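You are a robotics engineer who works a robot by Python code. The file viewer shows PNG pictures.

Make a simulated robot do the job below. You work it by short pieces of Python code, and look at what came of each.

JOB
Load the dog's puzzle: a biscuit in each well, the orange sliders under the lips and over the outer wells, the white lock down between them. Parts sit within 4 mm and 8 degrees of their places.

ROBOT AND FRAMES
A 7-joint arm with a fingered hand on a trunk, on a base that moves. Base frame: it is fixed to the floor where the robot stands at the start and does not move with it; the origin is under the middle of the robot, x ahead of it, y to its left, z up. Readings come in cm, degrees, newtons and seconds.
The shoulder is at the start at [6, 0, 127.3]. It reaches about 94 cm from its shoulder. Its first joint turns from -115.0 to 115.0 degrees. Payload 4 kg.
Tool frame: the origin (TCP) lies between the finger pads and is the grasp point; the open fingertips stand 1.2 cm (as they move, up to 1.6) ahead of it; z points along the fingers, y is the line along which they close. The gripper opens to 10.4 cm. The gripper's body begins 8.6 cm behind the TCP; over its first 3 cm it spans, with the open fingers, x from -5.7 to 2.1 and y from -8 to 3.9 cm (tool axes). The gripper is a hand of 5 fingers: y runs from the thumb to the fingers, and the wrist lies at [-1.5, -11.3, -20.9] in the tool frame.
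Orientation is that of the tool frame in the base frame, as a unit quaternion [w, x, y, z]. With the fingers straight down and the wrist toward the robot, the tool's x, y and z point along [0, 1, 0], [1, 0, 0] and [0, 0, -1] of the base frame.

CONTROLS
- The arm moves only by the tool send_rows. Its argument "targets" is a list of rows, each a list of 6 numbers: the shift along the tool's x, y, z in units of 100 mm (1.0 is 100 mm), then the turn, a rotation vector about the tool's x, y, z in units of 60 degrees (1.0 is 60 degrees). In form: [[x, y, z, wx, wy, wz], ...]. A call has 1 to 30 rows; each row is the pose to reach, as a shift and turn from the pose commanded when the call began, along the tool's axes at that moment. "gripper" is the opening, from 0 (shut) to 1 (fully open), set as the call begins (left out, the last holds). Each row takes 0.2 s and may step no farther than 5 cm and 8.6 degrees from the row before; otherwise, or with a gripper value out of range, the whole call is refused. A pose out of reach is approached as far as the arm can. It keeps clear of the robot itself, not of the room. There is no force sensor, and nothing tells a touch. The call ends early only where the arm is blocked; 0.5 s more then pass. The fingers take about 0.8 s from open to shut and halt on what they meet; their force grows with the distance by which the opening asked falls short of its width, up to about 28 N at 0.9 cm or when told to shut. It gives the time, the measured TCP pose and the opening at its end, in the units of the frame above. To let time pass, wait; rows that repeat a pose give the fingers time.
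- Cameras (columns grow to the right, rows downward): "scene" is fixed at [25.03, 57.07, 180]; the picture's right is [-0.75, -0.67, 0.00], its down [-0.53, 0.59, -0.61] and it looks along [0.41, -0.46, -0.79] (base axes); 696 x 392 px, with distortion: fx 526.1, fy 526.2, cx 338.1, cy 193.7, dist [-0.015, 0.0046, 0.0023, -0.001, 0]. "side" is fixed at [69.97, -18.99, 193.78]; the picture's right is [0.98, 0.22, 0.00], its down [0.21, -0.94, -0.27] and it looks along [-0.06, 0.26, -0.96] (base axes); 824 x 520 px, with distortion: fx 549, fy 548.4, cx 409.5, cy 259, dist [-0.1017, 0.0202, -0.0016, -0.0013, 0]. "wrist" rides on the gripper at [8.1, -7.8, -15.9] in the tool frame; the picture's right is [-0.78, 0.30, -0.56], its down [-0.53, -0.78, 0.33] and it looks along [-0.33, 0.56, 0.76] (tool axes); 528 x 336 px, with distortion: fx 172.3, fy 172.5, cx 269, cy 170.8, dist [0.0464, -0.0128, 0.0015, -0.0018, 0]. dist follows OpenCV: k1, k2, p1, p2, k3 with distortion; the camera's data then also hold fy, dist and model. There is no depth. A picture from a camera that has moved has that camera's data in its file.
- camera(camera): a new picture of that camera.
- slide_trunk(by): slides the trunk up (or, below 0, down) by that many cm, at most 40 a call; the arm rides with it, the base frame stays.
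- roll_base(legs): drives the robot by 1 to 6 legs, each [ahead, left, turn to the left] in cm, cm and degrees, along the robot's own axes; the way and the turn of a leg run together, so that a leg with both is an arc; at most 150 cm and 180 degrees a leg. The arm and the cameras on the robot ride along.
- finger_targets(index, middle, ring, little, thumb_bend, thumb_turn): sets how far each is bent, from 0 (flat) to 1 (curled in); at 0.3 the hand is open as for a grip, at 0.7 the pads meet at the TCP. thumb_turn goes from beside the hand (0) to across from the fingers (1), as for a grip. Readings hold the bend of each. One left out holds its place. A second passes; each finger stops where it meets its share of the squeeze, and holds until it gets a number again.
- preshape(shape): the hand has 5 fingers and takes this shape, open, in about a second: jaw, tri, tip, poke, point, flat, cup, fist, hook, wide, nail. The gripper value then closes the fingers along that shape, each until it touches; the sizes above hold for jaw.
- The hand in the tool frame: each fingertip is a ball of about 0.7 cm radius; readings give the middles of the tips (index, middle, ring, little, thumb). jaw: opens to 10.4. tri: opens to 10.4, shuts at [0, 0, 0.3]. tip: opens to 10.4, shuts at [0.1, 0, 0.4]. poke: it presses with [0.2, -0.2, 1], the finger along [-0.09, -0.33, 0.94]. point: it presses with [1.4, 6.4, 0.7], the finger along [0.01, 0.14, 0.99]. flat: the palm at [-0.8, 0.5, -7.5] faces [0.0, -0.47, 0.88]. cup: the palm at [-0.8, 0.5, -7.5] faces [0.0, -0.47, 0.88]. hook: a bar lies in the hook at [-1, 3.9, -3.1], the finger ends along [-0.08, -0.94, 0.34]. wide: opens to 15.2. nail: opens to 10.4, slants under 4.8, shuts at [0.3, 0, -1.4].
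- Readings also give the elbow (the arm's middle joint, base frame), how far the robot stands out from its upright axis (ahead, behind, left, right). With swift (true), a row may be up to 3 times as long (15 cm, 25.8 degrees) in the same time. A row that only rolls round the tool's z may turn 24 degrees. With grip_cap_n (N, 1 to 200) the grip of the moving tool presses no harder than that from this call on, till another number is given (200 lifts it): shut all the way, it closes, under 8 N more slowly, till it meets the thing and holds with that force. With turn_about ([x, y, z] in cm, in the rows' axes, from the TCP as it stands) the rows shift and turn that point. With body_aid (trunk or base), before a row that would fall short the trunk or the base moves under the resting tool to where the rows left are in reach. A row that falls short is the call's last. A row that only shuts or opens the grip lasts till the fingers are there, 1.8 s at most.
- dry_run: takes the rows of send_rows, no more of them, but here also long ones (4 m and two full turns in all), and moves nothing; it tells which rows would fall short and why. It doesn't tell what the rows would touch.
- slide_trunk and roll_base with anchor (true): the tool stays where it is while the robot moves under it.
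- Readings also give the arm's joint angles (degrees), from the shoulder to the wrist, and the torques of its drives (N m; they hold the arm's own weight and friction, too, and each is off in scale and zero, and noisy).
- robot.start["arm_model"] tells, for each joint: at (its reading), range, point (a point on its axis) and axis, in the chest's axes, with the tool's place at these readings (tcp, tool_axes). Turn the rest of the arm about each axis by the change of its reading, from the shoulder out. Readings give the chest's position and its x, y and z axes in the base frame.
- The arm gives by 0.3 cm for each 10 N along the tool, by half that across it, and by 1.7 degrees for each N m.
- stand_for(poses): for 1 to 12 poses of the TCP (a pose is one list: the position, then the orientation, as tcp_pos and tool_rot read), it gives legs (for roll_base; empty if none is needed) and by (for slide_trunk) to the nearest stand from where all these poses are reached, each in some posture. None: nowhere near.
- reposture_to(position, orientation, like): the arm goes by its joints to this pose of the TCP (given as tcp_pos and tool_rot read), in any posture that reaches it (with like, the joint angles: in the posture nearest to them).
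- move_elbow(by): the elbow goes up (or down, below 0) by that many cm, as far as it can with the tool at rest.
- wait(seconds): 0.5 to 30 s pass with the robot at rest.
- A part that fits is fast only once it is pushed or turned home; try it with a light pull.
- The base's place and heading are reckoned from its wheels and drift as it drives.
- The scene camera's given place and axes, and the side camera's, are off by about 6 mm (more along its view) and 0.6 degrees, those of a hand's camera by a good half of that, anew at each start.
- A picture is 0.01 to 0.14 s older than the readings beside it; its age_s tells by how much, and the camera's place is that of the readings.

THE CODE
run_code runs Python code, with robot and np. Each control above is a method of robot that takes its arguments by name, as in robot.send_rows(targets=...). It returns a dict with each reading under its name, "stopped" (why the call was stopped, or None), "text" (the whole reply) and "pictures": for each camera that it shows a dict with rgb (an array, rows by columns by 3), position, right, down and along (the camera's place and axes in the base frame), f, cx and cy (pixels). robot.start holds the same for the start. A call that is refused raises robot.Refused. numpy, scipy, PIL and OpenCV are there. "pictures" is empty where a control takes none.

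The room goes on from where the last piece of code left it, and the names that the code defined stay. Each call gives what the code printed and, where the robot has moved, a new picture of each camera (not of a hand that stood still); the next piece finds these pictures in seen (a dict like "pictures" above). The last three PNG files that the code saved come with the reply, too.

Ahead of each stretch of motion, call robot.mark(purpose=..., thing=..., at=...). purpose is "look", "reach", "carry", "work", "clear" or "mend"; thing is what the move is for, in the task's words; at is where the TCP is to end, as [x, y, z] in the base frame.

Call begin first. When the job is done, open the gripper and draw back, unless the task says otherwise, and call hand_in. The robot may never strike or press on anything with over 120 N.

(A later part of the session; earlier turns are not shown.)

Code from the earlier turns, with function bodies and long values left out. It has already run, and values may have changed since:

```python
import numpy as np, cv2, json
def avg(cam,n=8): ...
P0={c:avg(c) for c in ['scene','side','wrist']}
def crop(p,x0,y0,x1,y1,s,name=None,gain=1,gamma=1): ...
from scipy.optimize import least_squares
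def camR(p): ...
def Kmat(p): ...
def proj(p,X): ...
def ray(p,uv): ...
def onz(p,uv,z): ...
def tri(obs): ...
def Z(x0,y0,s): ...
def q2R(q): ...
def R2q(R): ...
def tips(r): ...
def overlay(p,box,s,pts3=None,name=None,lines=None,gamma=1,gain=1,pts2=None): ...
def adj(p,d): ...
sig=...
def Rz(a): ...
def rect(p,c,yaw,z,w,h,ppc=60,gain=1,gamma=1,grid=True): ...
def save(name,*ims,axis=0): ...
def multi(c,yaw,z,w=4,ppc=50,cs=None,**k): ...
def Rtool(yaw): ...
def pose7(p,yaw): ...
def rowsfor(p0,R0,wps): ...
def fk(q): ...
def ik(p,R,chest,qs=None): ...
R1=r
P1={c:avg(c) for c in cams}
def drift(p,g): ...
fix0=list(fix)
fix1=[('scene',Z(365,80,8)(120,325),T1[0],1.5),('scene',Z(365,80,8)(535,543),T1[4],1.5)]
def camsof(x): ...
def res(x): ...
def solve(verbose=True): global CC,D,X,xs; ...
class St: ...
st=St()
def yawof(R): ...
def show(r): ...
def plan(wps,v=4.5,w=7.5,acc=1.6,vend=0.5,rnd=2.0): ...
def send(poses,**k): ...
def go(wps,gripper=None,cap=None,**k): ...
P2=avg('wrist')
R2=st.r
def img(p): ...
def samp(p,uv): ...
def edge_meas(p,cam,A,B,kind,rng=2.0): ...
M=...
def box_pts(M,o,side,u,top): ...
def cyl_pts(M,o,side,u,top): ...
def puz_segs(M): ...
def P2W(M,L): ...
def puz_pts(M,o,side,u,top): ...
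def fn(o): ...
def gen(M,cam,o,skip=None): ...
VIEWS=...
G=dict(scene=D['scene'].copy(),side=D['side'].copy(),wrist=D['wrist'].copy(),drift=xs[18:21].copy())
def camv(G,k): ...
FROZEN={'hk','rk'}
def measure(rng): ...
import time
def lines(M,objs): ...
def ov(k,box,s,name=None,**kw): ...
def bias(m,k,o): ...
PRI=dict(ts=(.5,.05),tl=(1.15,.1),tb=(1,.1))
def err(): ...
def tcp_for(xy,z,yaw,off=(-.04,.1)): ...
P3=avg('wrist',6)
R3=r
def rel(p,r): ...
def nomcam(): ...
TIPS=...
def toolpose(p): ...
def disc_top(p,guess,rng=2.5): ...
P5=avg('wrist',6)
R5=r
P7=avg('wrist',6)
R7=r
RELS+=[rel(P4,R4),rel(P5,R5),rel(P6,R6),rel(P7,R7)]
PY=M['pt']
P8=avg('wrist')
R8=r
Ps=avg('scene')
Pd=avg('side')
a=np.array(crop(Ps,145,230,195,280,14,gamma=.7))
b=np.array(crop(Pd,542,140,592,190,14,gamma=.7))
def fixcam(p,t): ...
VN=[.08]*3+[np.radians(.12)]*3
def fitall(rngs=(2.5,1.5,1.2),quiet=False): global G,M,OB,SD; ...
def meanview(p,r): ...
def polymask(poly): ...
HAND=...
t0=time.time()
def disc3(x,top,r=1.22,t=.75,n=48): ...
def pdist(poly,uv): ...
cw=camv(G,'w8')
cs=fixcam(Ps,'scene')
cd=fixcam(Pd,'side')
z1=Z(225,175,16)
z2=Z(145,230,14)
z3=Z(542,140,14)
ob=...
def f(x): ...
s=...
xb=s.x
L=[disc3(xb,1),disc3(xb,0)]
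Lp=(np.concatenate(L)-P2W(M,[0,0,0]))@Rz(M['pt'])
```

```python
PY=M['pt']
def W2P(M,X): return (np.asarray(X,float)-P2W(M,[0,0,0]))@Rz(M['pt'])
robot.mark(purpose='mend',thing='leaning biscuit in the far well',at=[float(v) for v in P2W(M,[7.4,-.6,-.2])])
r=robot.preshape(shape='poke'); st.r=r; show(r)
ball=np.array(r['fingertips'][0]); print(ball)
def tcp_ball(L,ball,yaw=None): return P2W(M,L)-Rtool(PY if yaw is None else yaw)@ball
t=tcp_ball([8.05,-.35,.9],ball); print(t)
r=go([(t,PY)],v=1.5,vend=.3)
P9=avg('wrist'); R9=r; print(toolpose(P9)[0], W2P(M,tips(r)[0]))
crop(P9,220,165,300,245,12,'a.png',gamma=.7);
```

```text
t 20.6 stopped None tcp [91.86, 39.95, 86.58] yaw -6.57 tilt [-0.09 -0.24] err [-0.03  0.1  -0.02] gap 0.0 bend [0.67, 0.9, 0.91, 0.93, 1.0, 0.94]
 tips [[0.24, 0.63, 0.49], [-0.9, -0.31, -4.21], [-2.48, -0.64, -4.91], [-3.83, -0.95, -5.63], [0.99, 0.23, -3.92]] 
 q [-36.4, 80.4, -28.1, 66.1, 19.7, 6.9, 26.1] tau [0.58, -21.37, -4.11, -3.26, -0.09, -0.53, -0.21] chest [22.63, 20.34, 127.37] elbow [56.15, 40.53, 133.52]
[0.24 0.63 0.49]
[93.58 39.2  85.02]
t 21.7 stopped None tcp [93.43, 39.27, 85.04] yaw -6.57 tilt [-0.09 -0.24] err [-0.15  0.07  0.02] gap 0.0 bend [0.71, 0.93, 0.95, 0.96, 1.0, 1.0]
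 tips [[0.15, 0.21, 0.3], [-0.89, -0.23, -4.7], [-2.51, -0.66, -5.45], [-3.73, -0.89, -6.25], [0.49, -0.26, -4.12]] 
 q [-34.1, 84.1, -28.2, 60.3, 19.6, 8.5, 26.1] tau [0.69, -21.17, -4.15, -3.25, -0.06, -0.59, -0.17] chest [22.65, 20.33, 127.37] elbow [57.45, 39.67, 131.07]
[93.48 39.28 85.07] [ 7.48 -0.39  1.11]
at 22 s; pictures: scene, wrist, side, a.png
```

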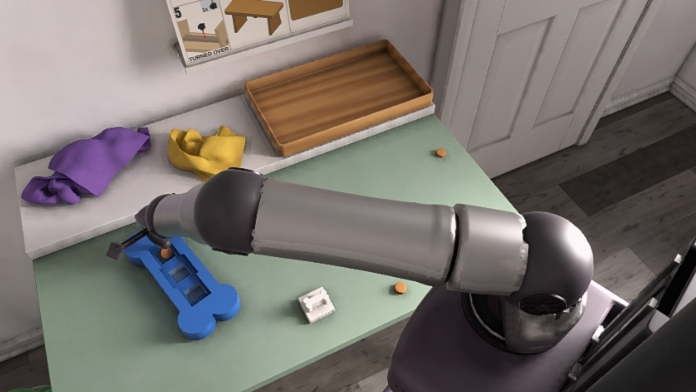

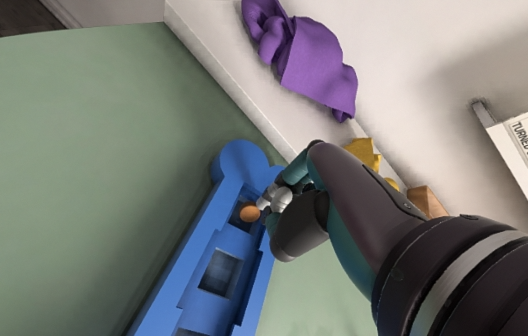

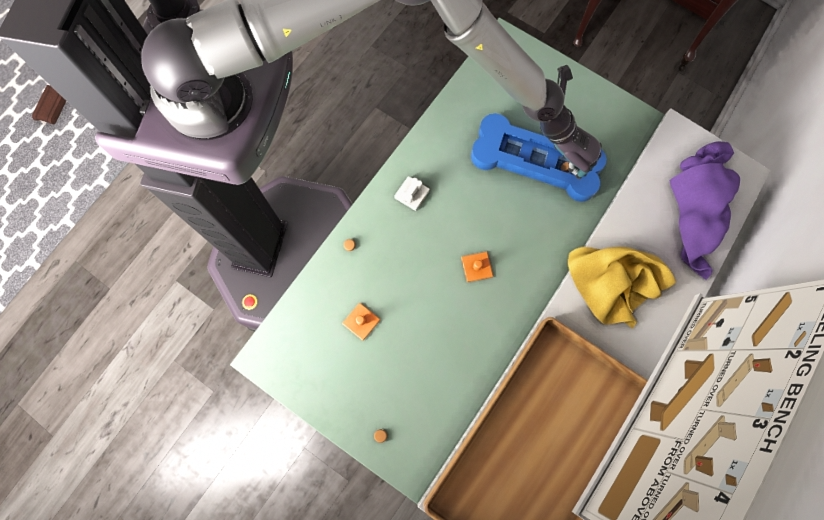

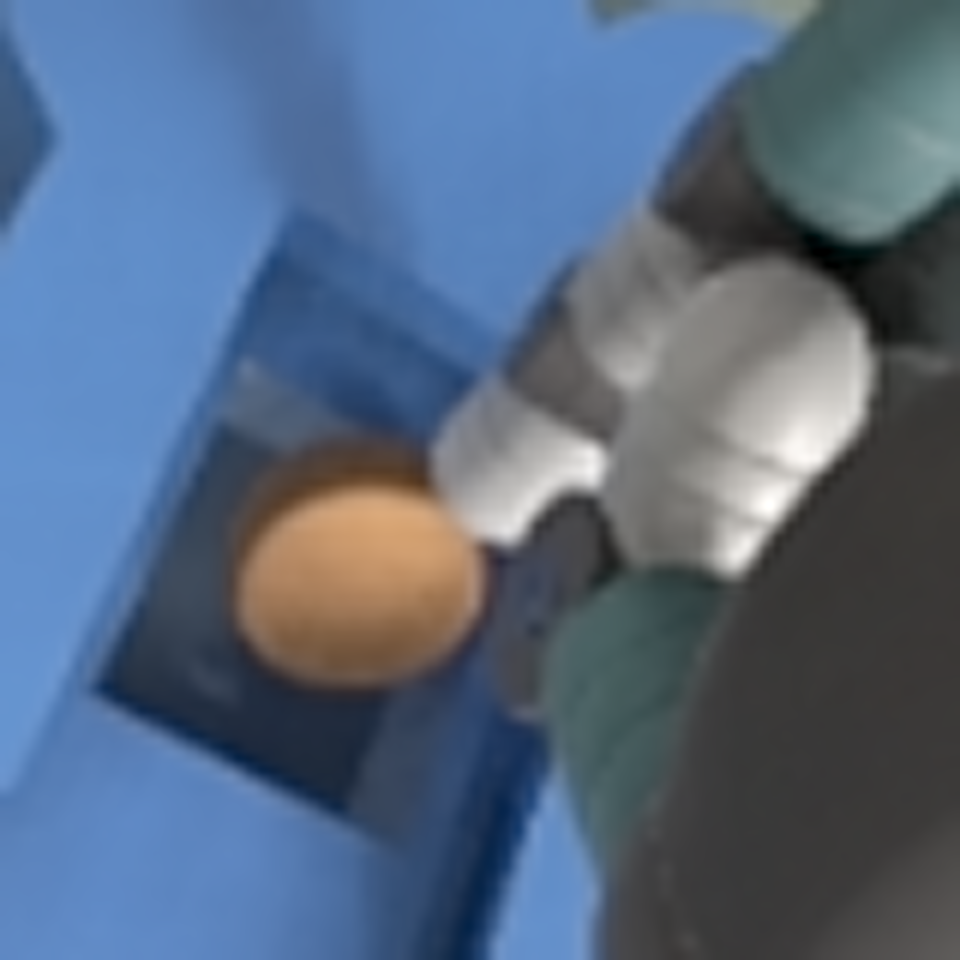

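```python
def locate(p,r,poly,rngs=(3,1.5,1.2),extra=None,M_=None):
    """wrist camera pose against the puzzle model; returns cam, tool pos, tool R"""
    m=M_ or M
    base=adj(meanview(p,r),G['wrist']); d=np.zeros(6); mk=polymask(poly)
    for rng in rngs:
        cam=adj(base,d); side,u,top,kind=gen(m,cam,'p'); A=puz_pts(m,'p',side,u,top); B=puz_pts(m,'p',side,u+.02,top)
        me,n,ok=edge_meas(p,cam,A,B,kind,rng); ok&=mk('p',A,me)
        if extra is not None: ok&=extra(side,A,me)
        f=lambda x: np.r_[((proj(adj(base,x),A[ok])-me[ok])*n[ok]).sum(1)/.4,x/([.1]*3+[np.radians(.12)]*3)]
        s=least_squares(f,d,loss='soft_l1',x_scale='jac'); d=s.x
    cam=adj(base,d); T=adj(nomcam(),G['wrist']); R=camR(cam).T@camR(T); pos=cam['position']-R@T['position']
    print('locate n',ok.sum(),'rms %.2f'%(np.std(s.fun[:-6])*.4),'d',d[:3],np.degrees(d[3:]),'tcp',pos,'in puzzle',W2P(m,pos),'yaw %.2f'%(yawof(R)-m['pt']),'tilt',np.degrees(R[:2,2]))
    cam['_me']=me[ok]; return cam,pos,R
RELS.append(rel(P9,R9))
HAND9=[(236,205),(240,198),(252,198),(275,160),(320,130),(528,200),(528,336),(370,336),(330,250),(275,266),(262,230),(240,226)]
c9,pos,Rr=locate(P9,R9,HAND9)
print('ball',W2P(M,pos+Rr@np.array(R9['fingertips'][0])))
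z4=Z(220,165,12)
ob+= [(c9,'top',[z4(*a) for a in[(237,590),(262,655),(335,689),(420,675),(478,610),(486,565),(430,492),(370,483),(290,510)]]),(c9,'sil',[z4(*a) for a in[(233,520),(280,458),(355,436)]])]
s=least_squares(f,xb,jac=lambda x:np.array([(f(x+d)-f(x-d))/.04 for d in np.eye(5)*.02]).T); xb=s.x
print(s.x,s.cost,np.degrees(np.arctan(np.hypot(*s.x[3:])))); L=[disc3(xb,1),disc3(xb,0)]
for l in L: q=W2P(M,l); print(q[q[:,2].argmin()],q[q[:,2].argmax()])
overlay(c9,(220,165,300,245),12,[pos+Rr@np.array(R9['fingertips'][0])],'a.png',lines=L+lines(M,['p']),gamma=.7);
```

```text
locate n 44 rms 0.29 d [-0.04  0.08 -0.05] [-0.02 -0.03  0.05] tcp [93.34 39.3  85.03] in puzzle [ 7.18 -0.52  1.4 ] yaw -0.00 tilt [-0.15 -0.26]
ball [ 7.38 -0.38  1.1 ]
[ 6.62 -0.37 -1.44 -1.06 -0.03] 2.7529390340376065 46.79946404226933
[ 5.52 -0.46 -2.07] [ 7.19 -0.38 -0.3 ]
[ 6.06 -0.44 -2.59] [ 7.73 -0.36 -0.81]
at 22 s; pictures: a.png
```

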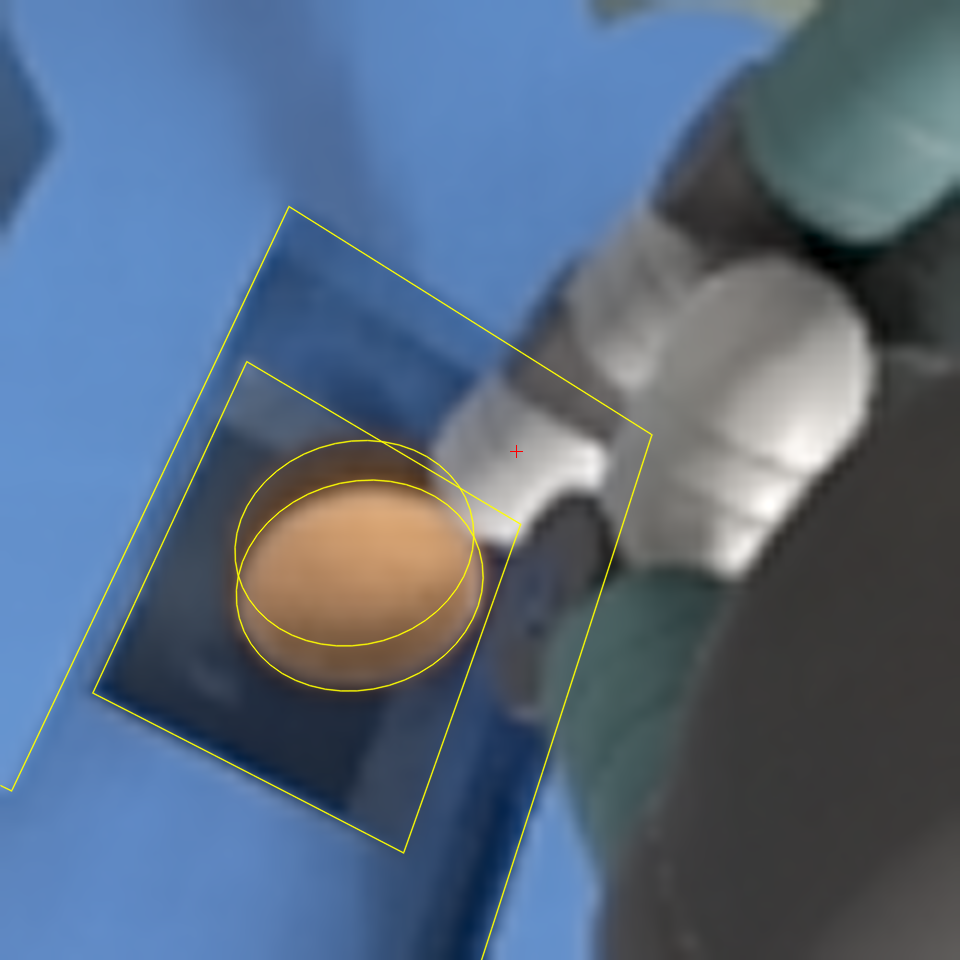

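```python
b0=np.array([7.18,-.30,1.05]); p0=st.p.copy()
def bp(L): return p0+Rz(M['pt'])@(np.array(L)-b0)
seq=[(7.55,-.35,.85),(7.9,-.38,.5),(7.95,-.38,.15),(7.85,-.38,-.1),(7.65,-.36,-.28),(7.45,-.34,-.42),(7.25,-.32,-.52)]
r=send([(bp(L),st.R) for L in seq])
P10=avg('wrist'); R10=r
c10,pos,Rr=locate(P10,R10,HAND9); print('ball',W2P(M,pos+Rr@[.22,0,.35]))
overlay(c10,(220,165,300,245),12,[pos+Rr@[.22,0,.35]],'a.png',lines=lines(M,['p']),gamma=.7);
```

```text
t 23.5 stopped None tcp [93.67, 39.3, 83.69] yaw -6.65 tilt [ 0.15 -0.17] err [0.03 0.13 0.24] gap 0.0 bend [0.71, 0.93, 0.95, 0.96, 1.0, 1.0]
 tips [[0.15, 0.21, 0.3], [-0.89, -0.23, -4.7], [-2.51, -0.66, -5.45], [-3.73, -0.89, -6.25], [0.49, -0.26, -4.12]] 
 q [-33.9, 86.2, -28.6, 58.3, 19.9, 8.1, 26.8] tau [-0.4, -17.13, -2.26, -0.23, -0.14, 0.45, -0.26] chest [22.61, 20.32, 127.38] elbow [57.42, 39.62, 129.51]
locate n 38 rms 0.23 d [-0.04  0.21  0.08] [-0.02 -0.03  0.  ] tcp [93.43 39.22 83.47] in puzzle [ 7.27 -0.59 -0.16] yaw 0.02 tilt [ 0.03 -0.23]
ball [ 7.27 -0.37 -0.51]
at 24 s; pictures: scene, wrist, side, a.png
```

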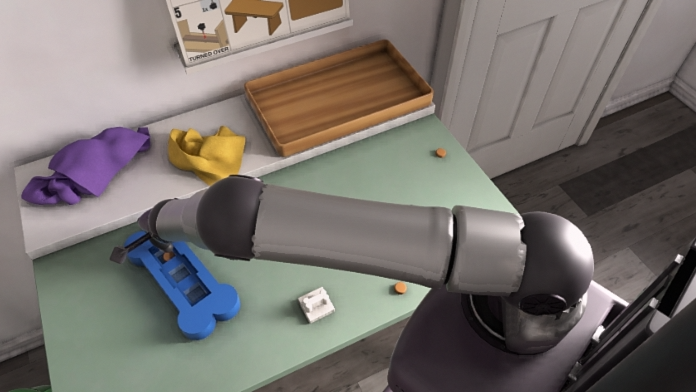

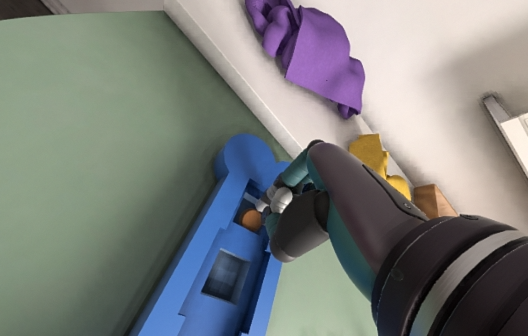

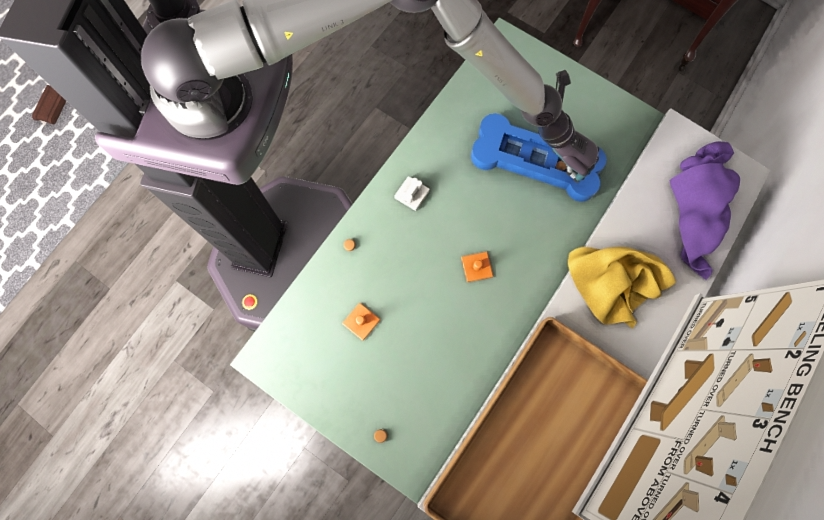

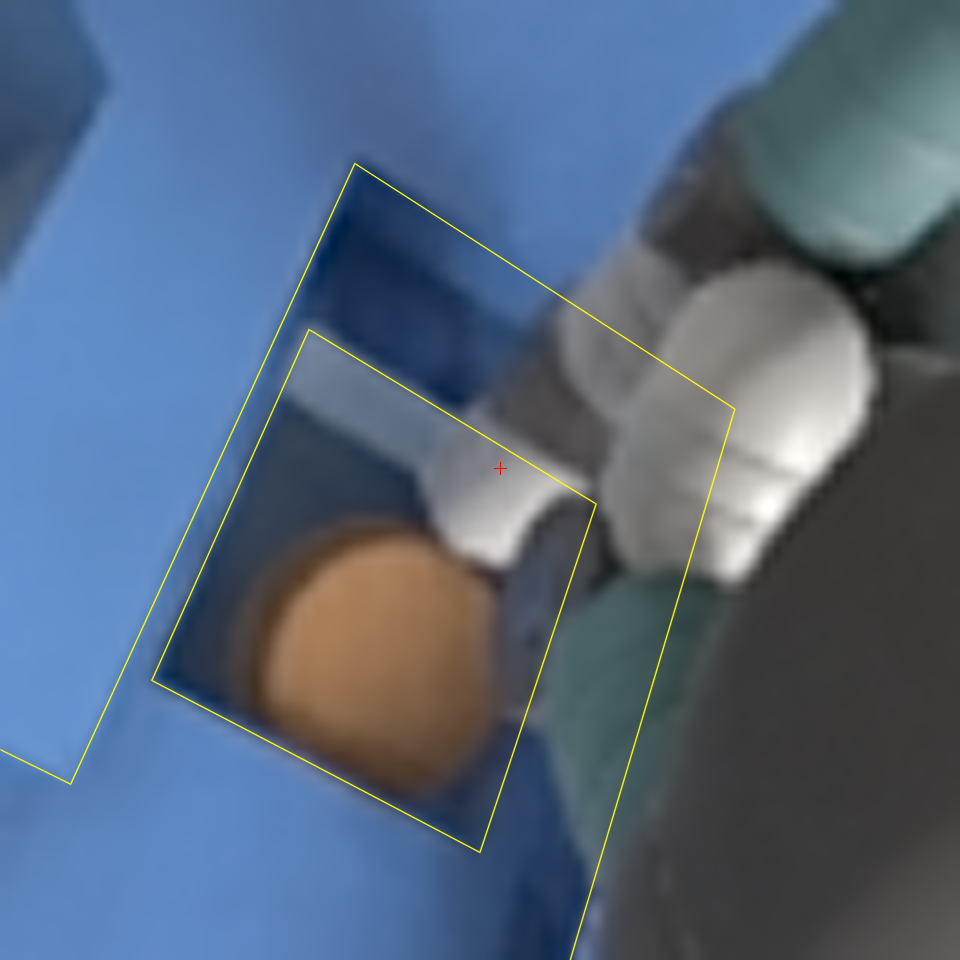

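```python
robot.mark(purpose='clear',thing='first biscuit',at=[float(v) for v in st.p+[-.5,-1.5,4.5]])
r=go([(st.p+[0.2,0,2.2],st.R),(st.p+[-.5,-1.5,4.5],st.R)],v=2.5,rnd=1.5,vend=.8)
P11=avg('wrist'); R11=r; Ps=avg('scene'); Pd=avg('side')
HAND11=[(222,190),(252,170),(275,160),(320,130),(528,200),(528,336),(370,336),(330,250),(275,266),(262,230),(222,215)]
c11,pos,Rr=locate(P11,R11,HAND11)
cs=fixcam(Ps,'scene'); cd=fixcam(Pd,'side')
zt=M['zt']+M['hp']
save('a.png',np.concatenate([rect(c,P2W(M,[5.99,0,0]),PY,zt-1.85,3,3,60,gamma=.7) for c in(c11,cs,cd)],1))
crop(P11,200,160,290,250,10,'b.png',gamma=.7);
```

```text
t 25.1 stopped None tcp [93.09, 37.7, 88.02] yaw -6.57 tilt [-0.02 -0.32] err [-0.05  0.03  0.07] gap 0.0 bend [0.71, 0.93, 0.95, 0.96, 1.0, 1.0]
 tips [[0.27, -0.15, 0.12], [-0.89, -0.23, -4.7], [-2.51, -0.66, -5.45], [-3.73, -0.89, -6.25], [0.49, -0.26, -4.12]] 
 q [-32.7, 78.4, -26.0, 66.1, 18.1, 7.0, 23.2] tau [1.12, -21.8, -3.24, -2.84, -0.15, -0.45, -0.23] chest [22.64, 20.33, 127.37] elbow [57.2, 38.66, 134.38]
locate n 53 rms 0.29 d [-0.11  0.12  0.05] [-0.02 -0.02  0.04] tcp [92.91 37.78 87.87] in puzzle [ 6.93 -2.08  4.24] yaw 0.03 tilt [-0.05 -0.25]
at 25 s; pictures: scene, wrist, side, a.png, b.png
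```

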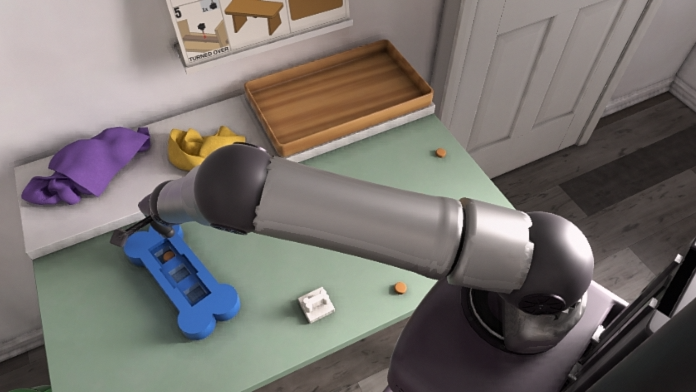

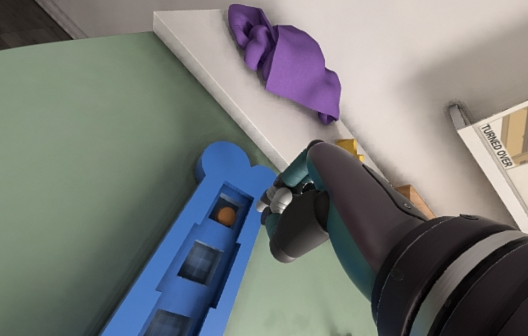

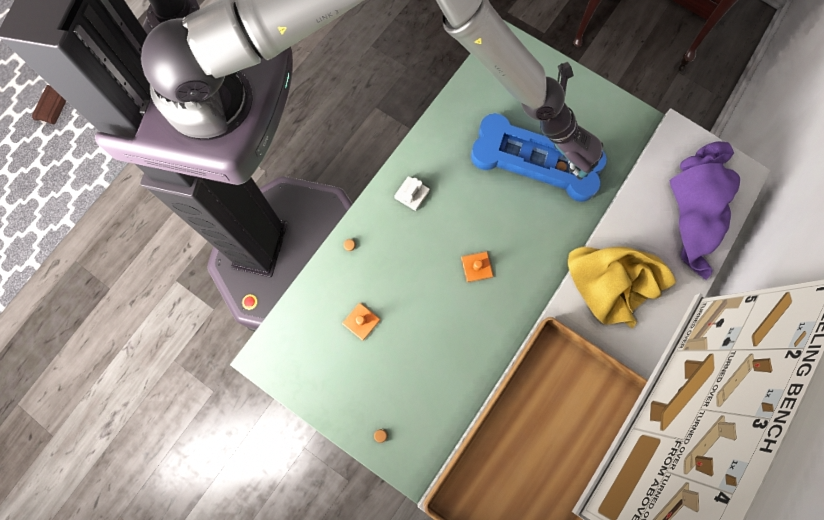

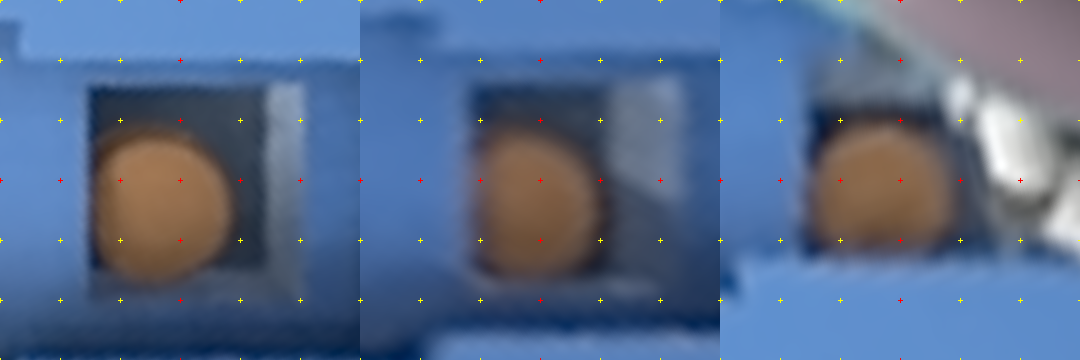

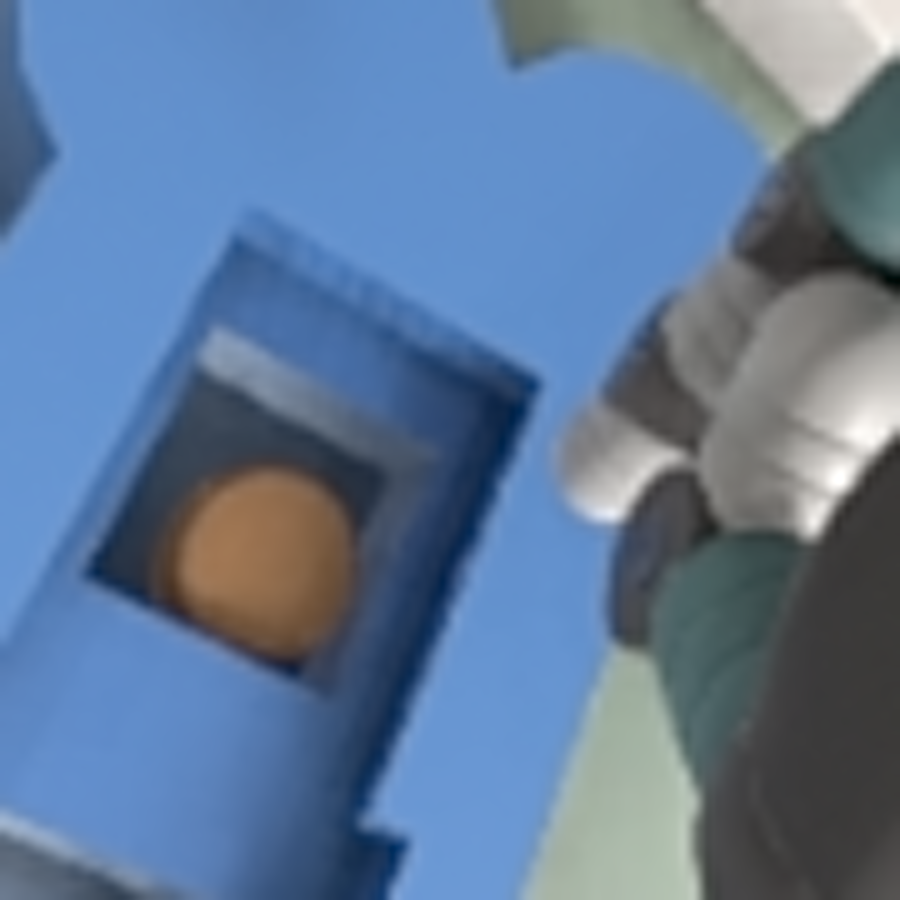

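```python
RELS+=[rel(P10,R10),rel(P11,R11)]
def fitdisc(obs,x0,flat=True):
    def f(x):
        xx=np.r_[x,0,0] if flat else x
        return np.concatenate([pdist(proj(c,disc3(xx,1) if k=='top' else np.r_[disc3(xx,1),disc3(xx,0)]),uv) for c,k,uv in obs])
    n=len(x0); s=least_squares(f,x0,jac=lambda x:np.array([(f(x+d)-f(x-d))/.04 for d in np.eye(n)*.02]).T); print(s.x,'cost',s.cost); return s.x
def biscuit_outline(p,cam,L0,n=24):
    """orange outline round a guess, by rays in the picture"""
    c=proj(cam,P2W(M,L0))[0]; rad=np.linalg.norm(proj(cam,disc3(np.r_[L0,0,0],.5))-c,axis=1).max(); out=[]
    for a in np.arange(n)*2*np.pi/n:
        s=np.arange(0,rad*1.5,.1); uv=c+np.outer(s,[np.cos(a),np.sin(a)]); v=samp(p,uv); f=(v[:,0]-v[:,2])/(v[:,0]+v[:,2]+20)
        j=np.argmax(f<(f[:5].mean()+np.percentile(f,5))/2)
        if j>0: out.append(uv[j])
    return np.array(out)
def visible(cam,uv,wx,m=.25):
    """keep outline points that are not at the well's or the lips' occluding edges"""
    zt=M['zt']+M['hp']; a=W2P(M,onz(cam,uv,zt-M['cd'])); b=W2P(M,onz(cam,uv,zt)); c=W2P(M,cam['position'])
    ok=(a[:,0]-wx>-M['ww']+m)&(np.sign(c[1])*a[:,1]<M['ww']-m)&(np.abs(b[:,1])<(M['gw'] if wx==0 else M['cw'])-m)
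    return uv[ok]
L0=np.array([5.7,-.42,-2.22]); obs=[]
for p,c in[(P11,c11),(Ps,cs),(Pd,cd)]:
    uv=visible(c,biscuit_outline(p,c,L0),5.99); obs.append((c,'sil',uv)); print(len(uv))
xb=fitdisc(obs,L0); fitdisc(obs,np.r_[xb,0,0],flat=False)
L=[disc3(np.r_[xb,0,0],t) for t in(0,1)]
ims=[]
for c,_,uv in obs:
    u=proj(c,P2W(M,xb))[0].astype(int); ims.append(overlay(c,(u[0]-18,u[1]-18,u[0]+18,u[1]+18),12,None,lines=L+lines(M,['p']),pts2=uv,gamma=.7))
save('a.png',*ims,axis=1)
```

```text
17
14
12
[ 5.59 -0.38 -1.88] cost 1.9686973164022843
[ 5.59 -0.38 -1.89 -0.29 -0.1 ] cost 1.4753551758830732
at 25 s; pictures: a.png
```

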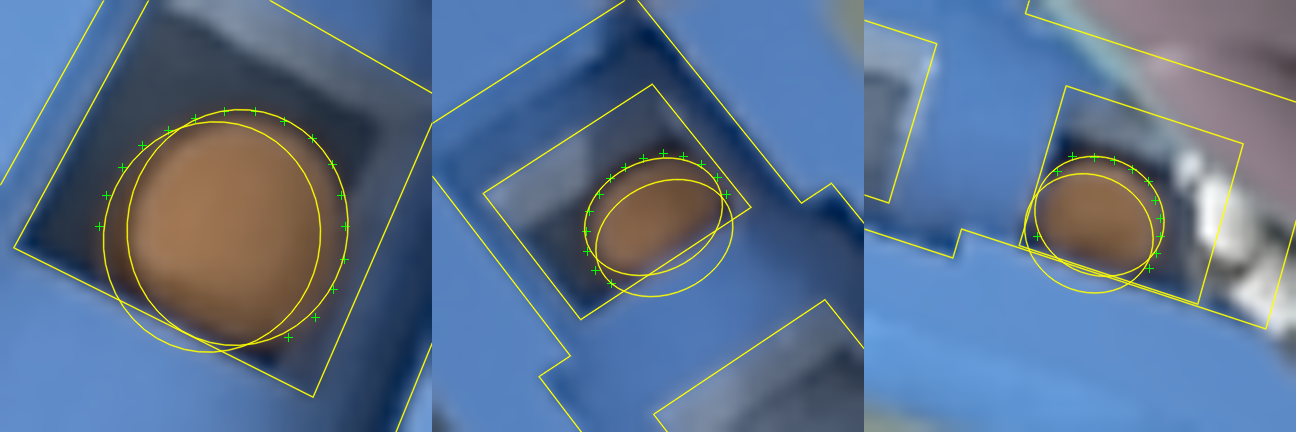

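```python
robot.mark(purpose='mend',thing='biscuit to the middle of the far well',at=[float(v) for v in bp((6.0,0,-1.3))])
poses=plan([(bp((5.65,-.45,1.2)),st.R),(bp((5.62,-.45,-1.3)),st.R)],v=2.5,vend=.25,rnd=1.2)
poses+=[(bp(L),st.R) for L in[(5.7,-.37,-1.32),(5.85,-.2,-1.32),(6.0,-.05,-1.32),(6.1,.05,-1.32)]]
r=send(poses)
P12=avg('wrist'); R12=r
c12,pos,Rr=locate(P12,R12,HAND9); print('ball',W2P(M,pos+Rr@[.22,0,.35]))
overlay(c12,(220,165,300,245),12,[pos+Rr@[.22,0,.35]],'a.png',lines=lines(M,['p'])+[disc3(np.r_[5.99,0,-2.2,0,0],t) for t in(0,1)],gamma=.7);
```

```text
t 27.4 stopped None tcp [92.52, 39.92, 82.99] yaw -6.73 tilt [ 0.08 -0.09] err [-0.02  0.25  0.34] gap 0.0 bend [0.71, 0.93, 0.95, 0.96, 1.0, 1.0]
 tips [[0.32, -0.13, 0.26], [-0.89, -0.23, -4.7], [-2.51, -0.66, -5.45], [-3.73, -0.89, -6.25], [0.49, -0.26, -4.12]] 
 q [-35.4, 86.6, -28.9, 59.9, 20.5, 6.9, 27.6] tau [0.61, -18.01, -3.43, -2.16, -0.13, -0.01, -0.2] chest [22.69, 20.35, 127.43] elbow [57.04, 40.63, 129.36]
locate n 43 rms 0.14 d [0.02 0.17 0.11] [-0.03 -0.01 -0.01] tcp [92.45 39.81 82.89] in puzzle [ 6.23 -0.12 -0.74] yaw -0.01 tilt [ 0.09 -0.07]
ball [ 6.23  0.1  -1.09]
at 27 s; pictures: scene, wrist, side, a.png
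```

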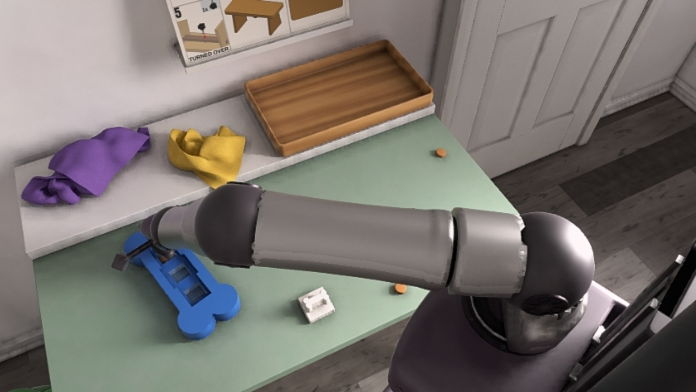

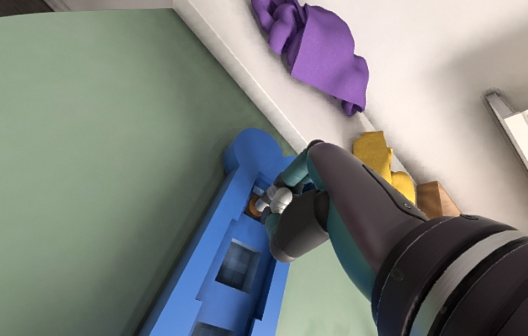

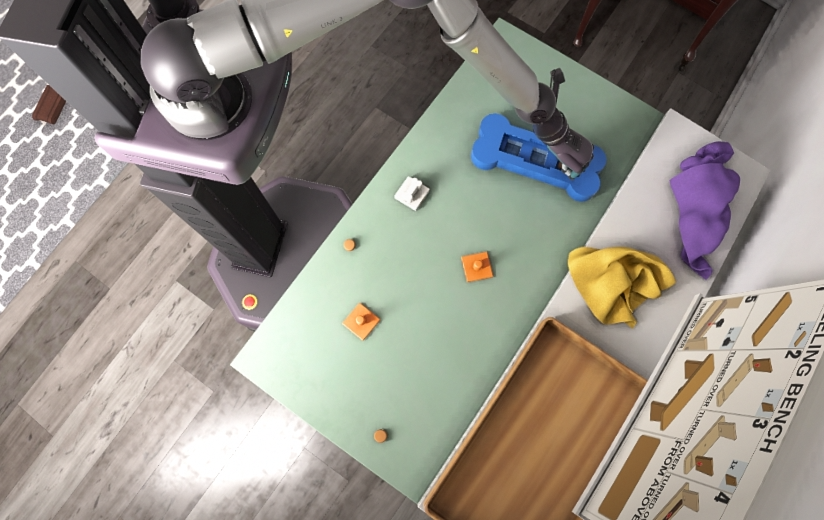

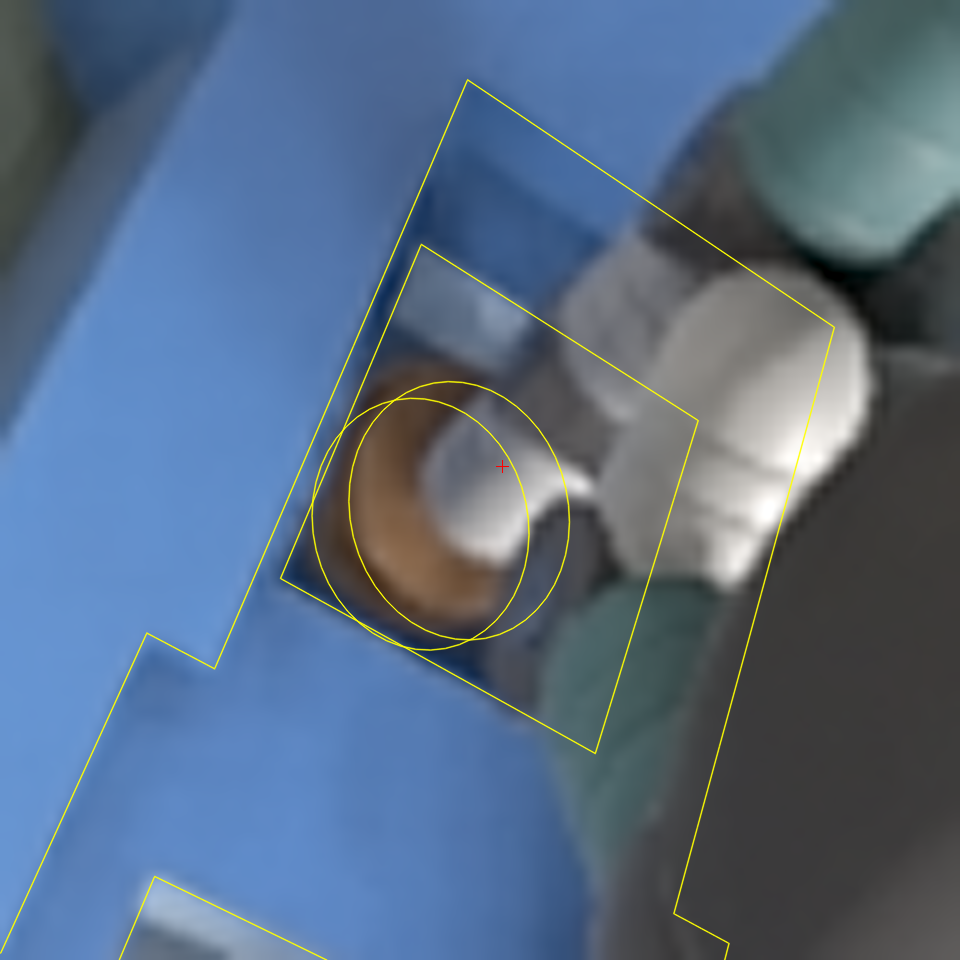

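```python
B3=np.array([M['b3x'],M['b3y']]); Y3=-20
robot.mark(purpose='reach',thing='second biscuit',at=[float(B3[0]),float(B3[1]),80.5])
poses=plan([(st.p+[0,0,4.5],st.R),(st.p+[-2.5,-5,8],st.R),([B3[0]+1.5,B3[1]+4,90],Y3),([B3[0],B3[1],87],Y3)],v=4.8)
print(len(poses),robot.dry_run(targets=rowsfor(st.p,st.R,poses))['text'])
r=send(poses)
r=robot.preshape(shape='nail'); st.r=r; show(r)
r=go([([B3[0],B3[1],84.5],Y3)],gripper=.36,v=1.2,vend=.3)
P13=avg('wrist'); R13=r; Ps=avg('scene'); Pd=avg('side')
overlay(adj(meanview(P13,r),G['wrist']),(215,150,315,260),10,tips(r),'a.png',gamma=.8,lines=lines(M,['b3']))
cs=fixcam(Ps,'scene'); cd=fixcam(Pd,'side')
save('b.png',*[rect(c,P2W(M,[0,0,0]),PY,M['zt']+M['hp']-1.8,10,3.5,60,gamma=.7) for c in(cs,cd)])
```

```text
20 every row is in reach
fingertips at the last pose, as now bent (base frame): [[65.7, -24.8, 86.8], [65.1, -25.8, 91.8], [64.2, -27.2, 92.6], [63.6, -28.2, 93.3], [65.6, -24.4, 91.2]]
t 32.1 stopped None tcp [65.52, -25.27, 87.19] yaw -20.04 tilt [-0.25 -0.04] err [-0.3  -0.06  0.19] gap 0.0 bend [0.71, 0.93, 0.95, 0.96, 1.0, 1.0]
 tips [[0.13, 0.04, 0.27], [-0.89, -0.23, -4.7], [-2.51, -0.66, -5.45], [-3.73, -0.89, -6.25], [0.49, -0.26, -4.12]] 
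 q [87.7, 82.4, 44.5, 80.3, -76.3, 10.8, 7.4] tau [0.97, -18.58, 5.98, -1.13, -0.03, -0.52, -0.18] chest [22.42, 19.98, 127.07] elbow [30.04, -14.46, 131.72]
t 33.0 stopped None tcp [65.48, -25.3, 87.17] yaw -20.11 tilt [-0.09 -0.07] err [-0.34 -0.09  0.17] gap 9.22 bend [0.32, 0.93, 0.95, 0.96, 0.35, 0.98]
 tips [[-0.02, 5.62, 0.3], [-0.89, -0.23, -4.7], [-2.51, -0.66, -5.45], [-3.58, -0.73, -6.19], [-0.01, -5.58, 0.18]] 
 q [87.7, 82.4, 44.5, 80.2, -76.3, 10.8, 7.3] tau [0.27, -19.58, 5.43, -0.74, -0.05, -0.62, -0.13] chest [22.41, 19.98, 127.07] elbow [29.86, -14.38, 132.08]
t 35.5 stopped None tcp [65.52, -25.11, 84.66] yaw -20.11 tilt [-0.09 -0.07] err [-0.3   0.1   0.16] gap 3.7 bend [0.66, 0.93, 0.95, 0.96, 0.45, 1.0]
 tips [[0.26, 2.55, -1.3], [-0.83, -0.38, -4.76], [-2.51, -0.66, -5.45], [-3.7, -0.82, -6.21], [0.16, -2.64, -1.49]] 
 q [86.1, 85.1, 42.2, 78.2, -80.0, 8.4, 10.8] tau [0.72, -18.81, 6.26, -0.69, -0.21, -0.56, -0.12] chest [22.38, 19.86, 127.38] elbow [30.75, -14.85, 130.68]
at 36 s; pictures: scene, wrist, side, a.png, b.png
```

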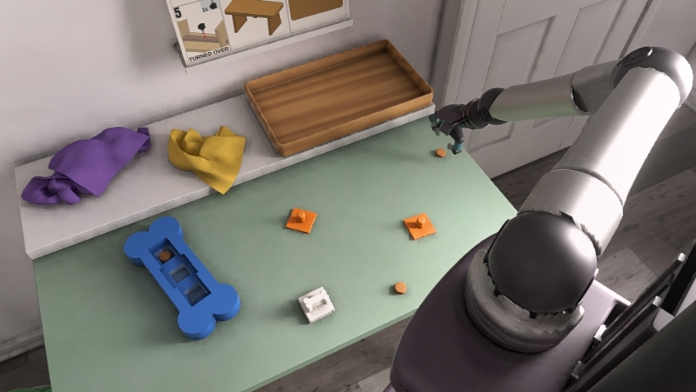

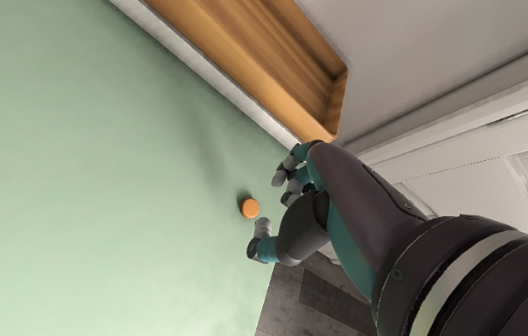

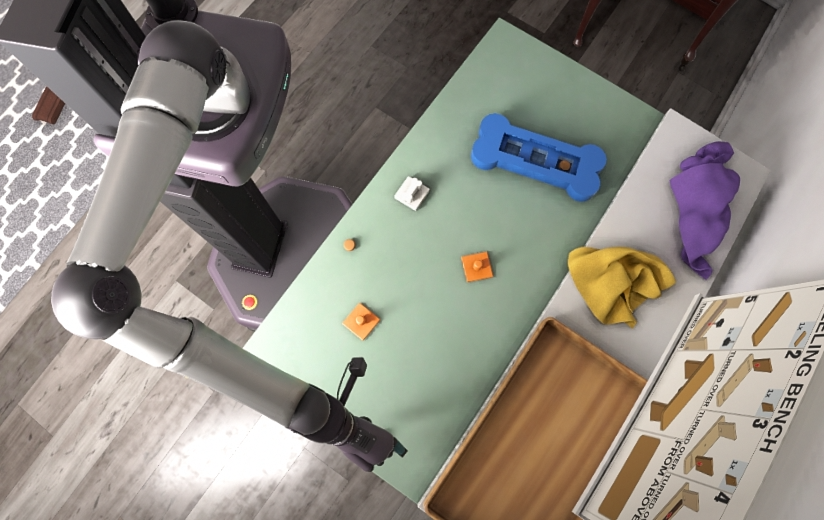

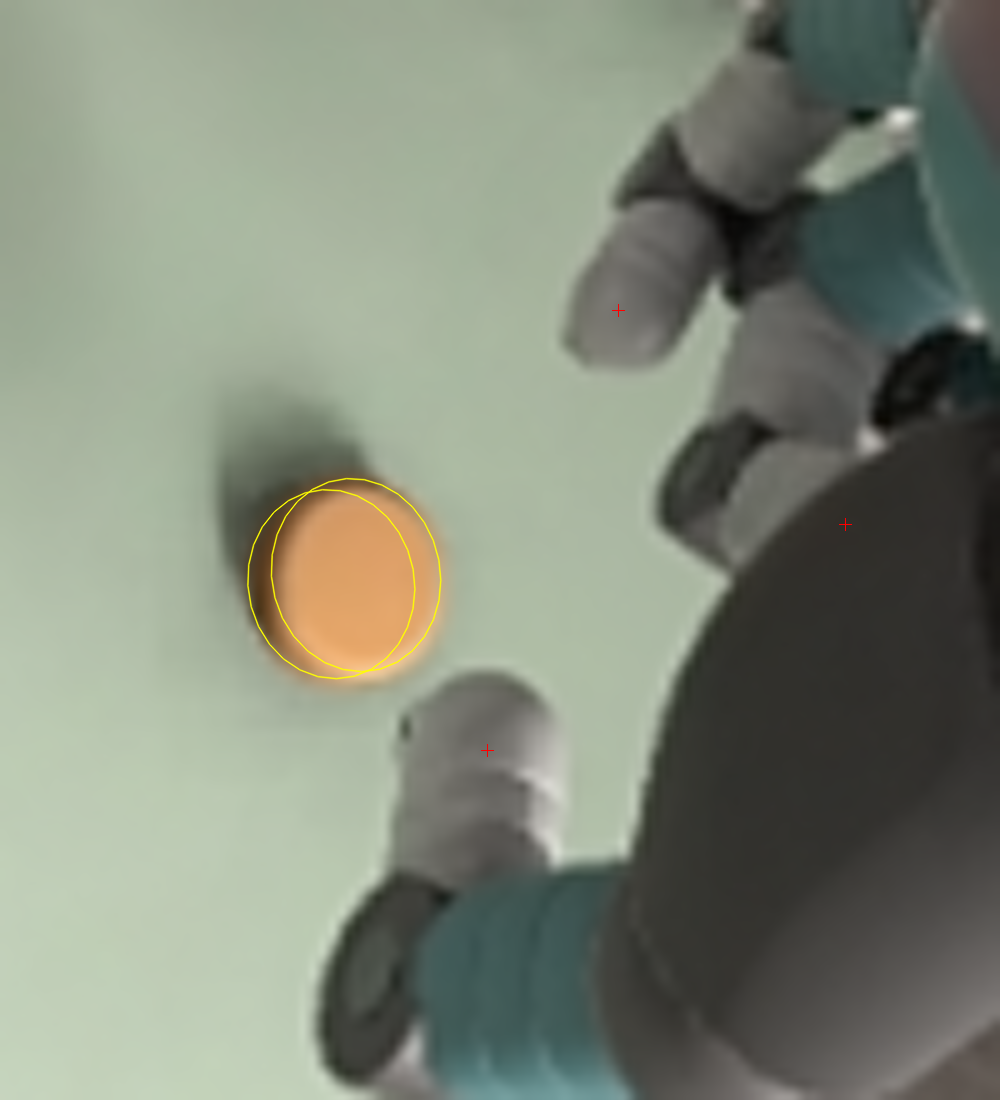

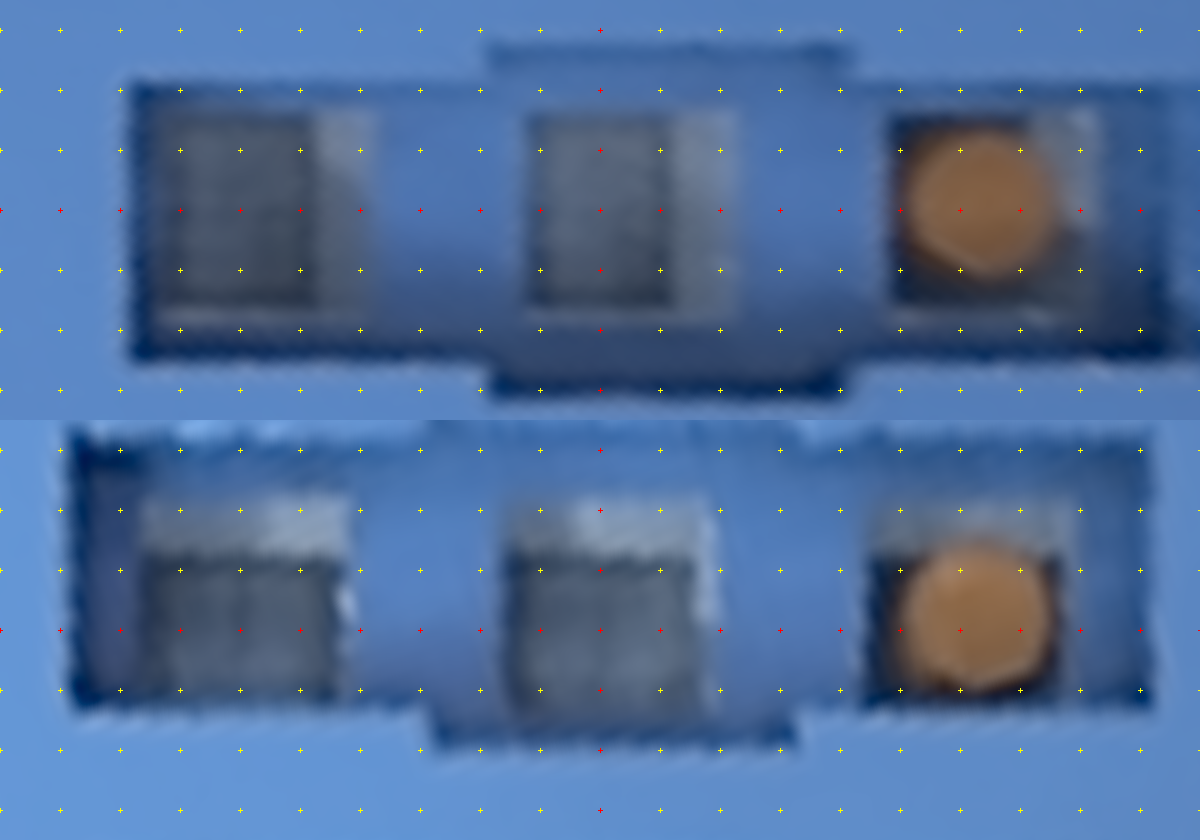

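```python
RELS+=[rel(P12,R12),rel(P13,R13)]
def locate_obj(p,r,o,keys,poly=None,rngs=(3,1.5,1.2),cam=None,M_=None):
    """fit some of an object's parameters in one wrist picture"""
    cam=cam or adj(meanview(p,r),G['wrist']); m=dict(M_ or M)
    for rng in rngs:
        side,u,top,kind=gen(m,cam,o); A=fn(o)(m,o,side,u,top); B=fn(o)(m,o,side,u+.02,top)
        me,n,ok=edge_meas(p,cam,A,B,kind,rng)
        if poly is not None: ok&=polymask(poly)(o,A,me)
        b=0 if o in('p','lk') else M['bw']
        def f(x):
            mm=dict(m); mm.update(zip(keys,x)); return (((proj(cam,fn(o)(mm,o,side[ok],u[ok],top[ok]))-me[ok])*n[ok]).sum(1)-b)/.3
        s=least_squares(f,[m[k] for k in keys],loss='soft_l1'); m.update(zip(keys,s.x))
    T=adj(nomcam(),G['wrist']); R=camR(cam).T@camR(T); pos=cam['position']-R@T['position']
    print(o,dict(zip(keys,s.x.round(2))),'n',ok.sum(),'rms %.2f'%(np.std(s.fun)*.3),'tcp',pos,'cmd',st.p)
    cam['_me']=me[ok]; return m,cam,pos,R
m,cam,pos,Rr=locate_obj(P13,R13,'b3',['b3x','b3y'])
want=np.array([m['b3x'],m['b3y'],79.4])-Rtool(Y3)@[.25,0,0]
print('want',want,'delta',want-pos)
crop(P13,245,212,285,262,20,'a.png',gamma=.6); crop(avg('scene'),422,108,477,168,16,'b.png',gamma=.7);
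```

```text
b3 {'b3x': np.float64(65.8), 'b3y': np.float64(-25.25)} n 16 rms 0.20 tcp [ 65.53 -25.09  84.61] cmd [ 65.82 -25.21  84.5 ]
want [ 65.71 -25.49  79.4 ] delta [ 0.19 -0.39 -5.21]
at 36 s; pictures: a.png, b.png
```

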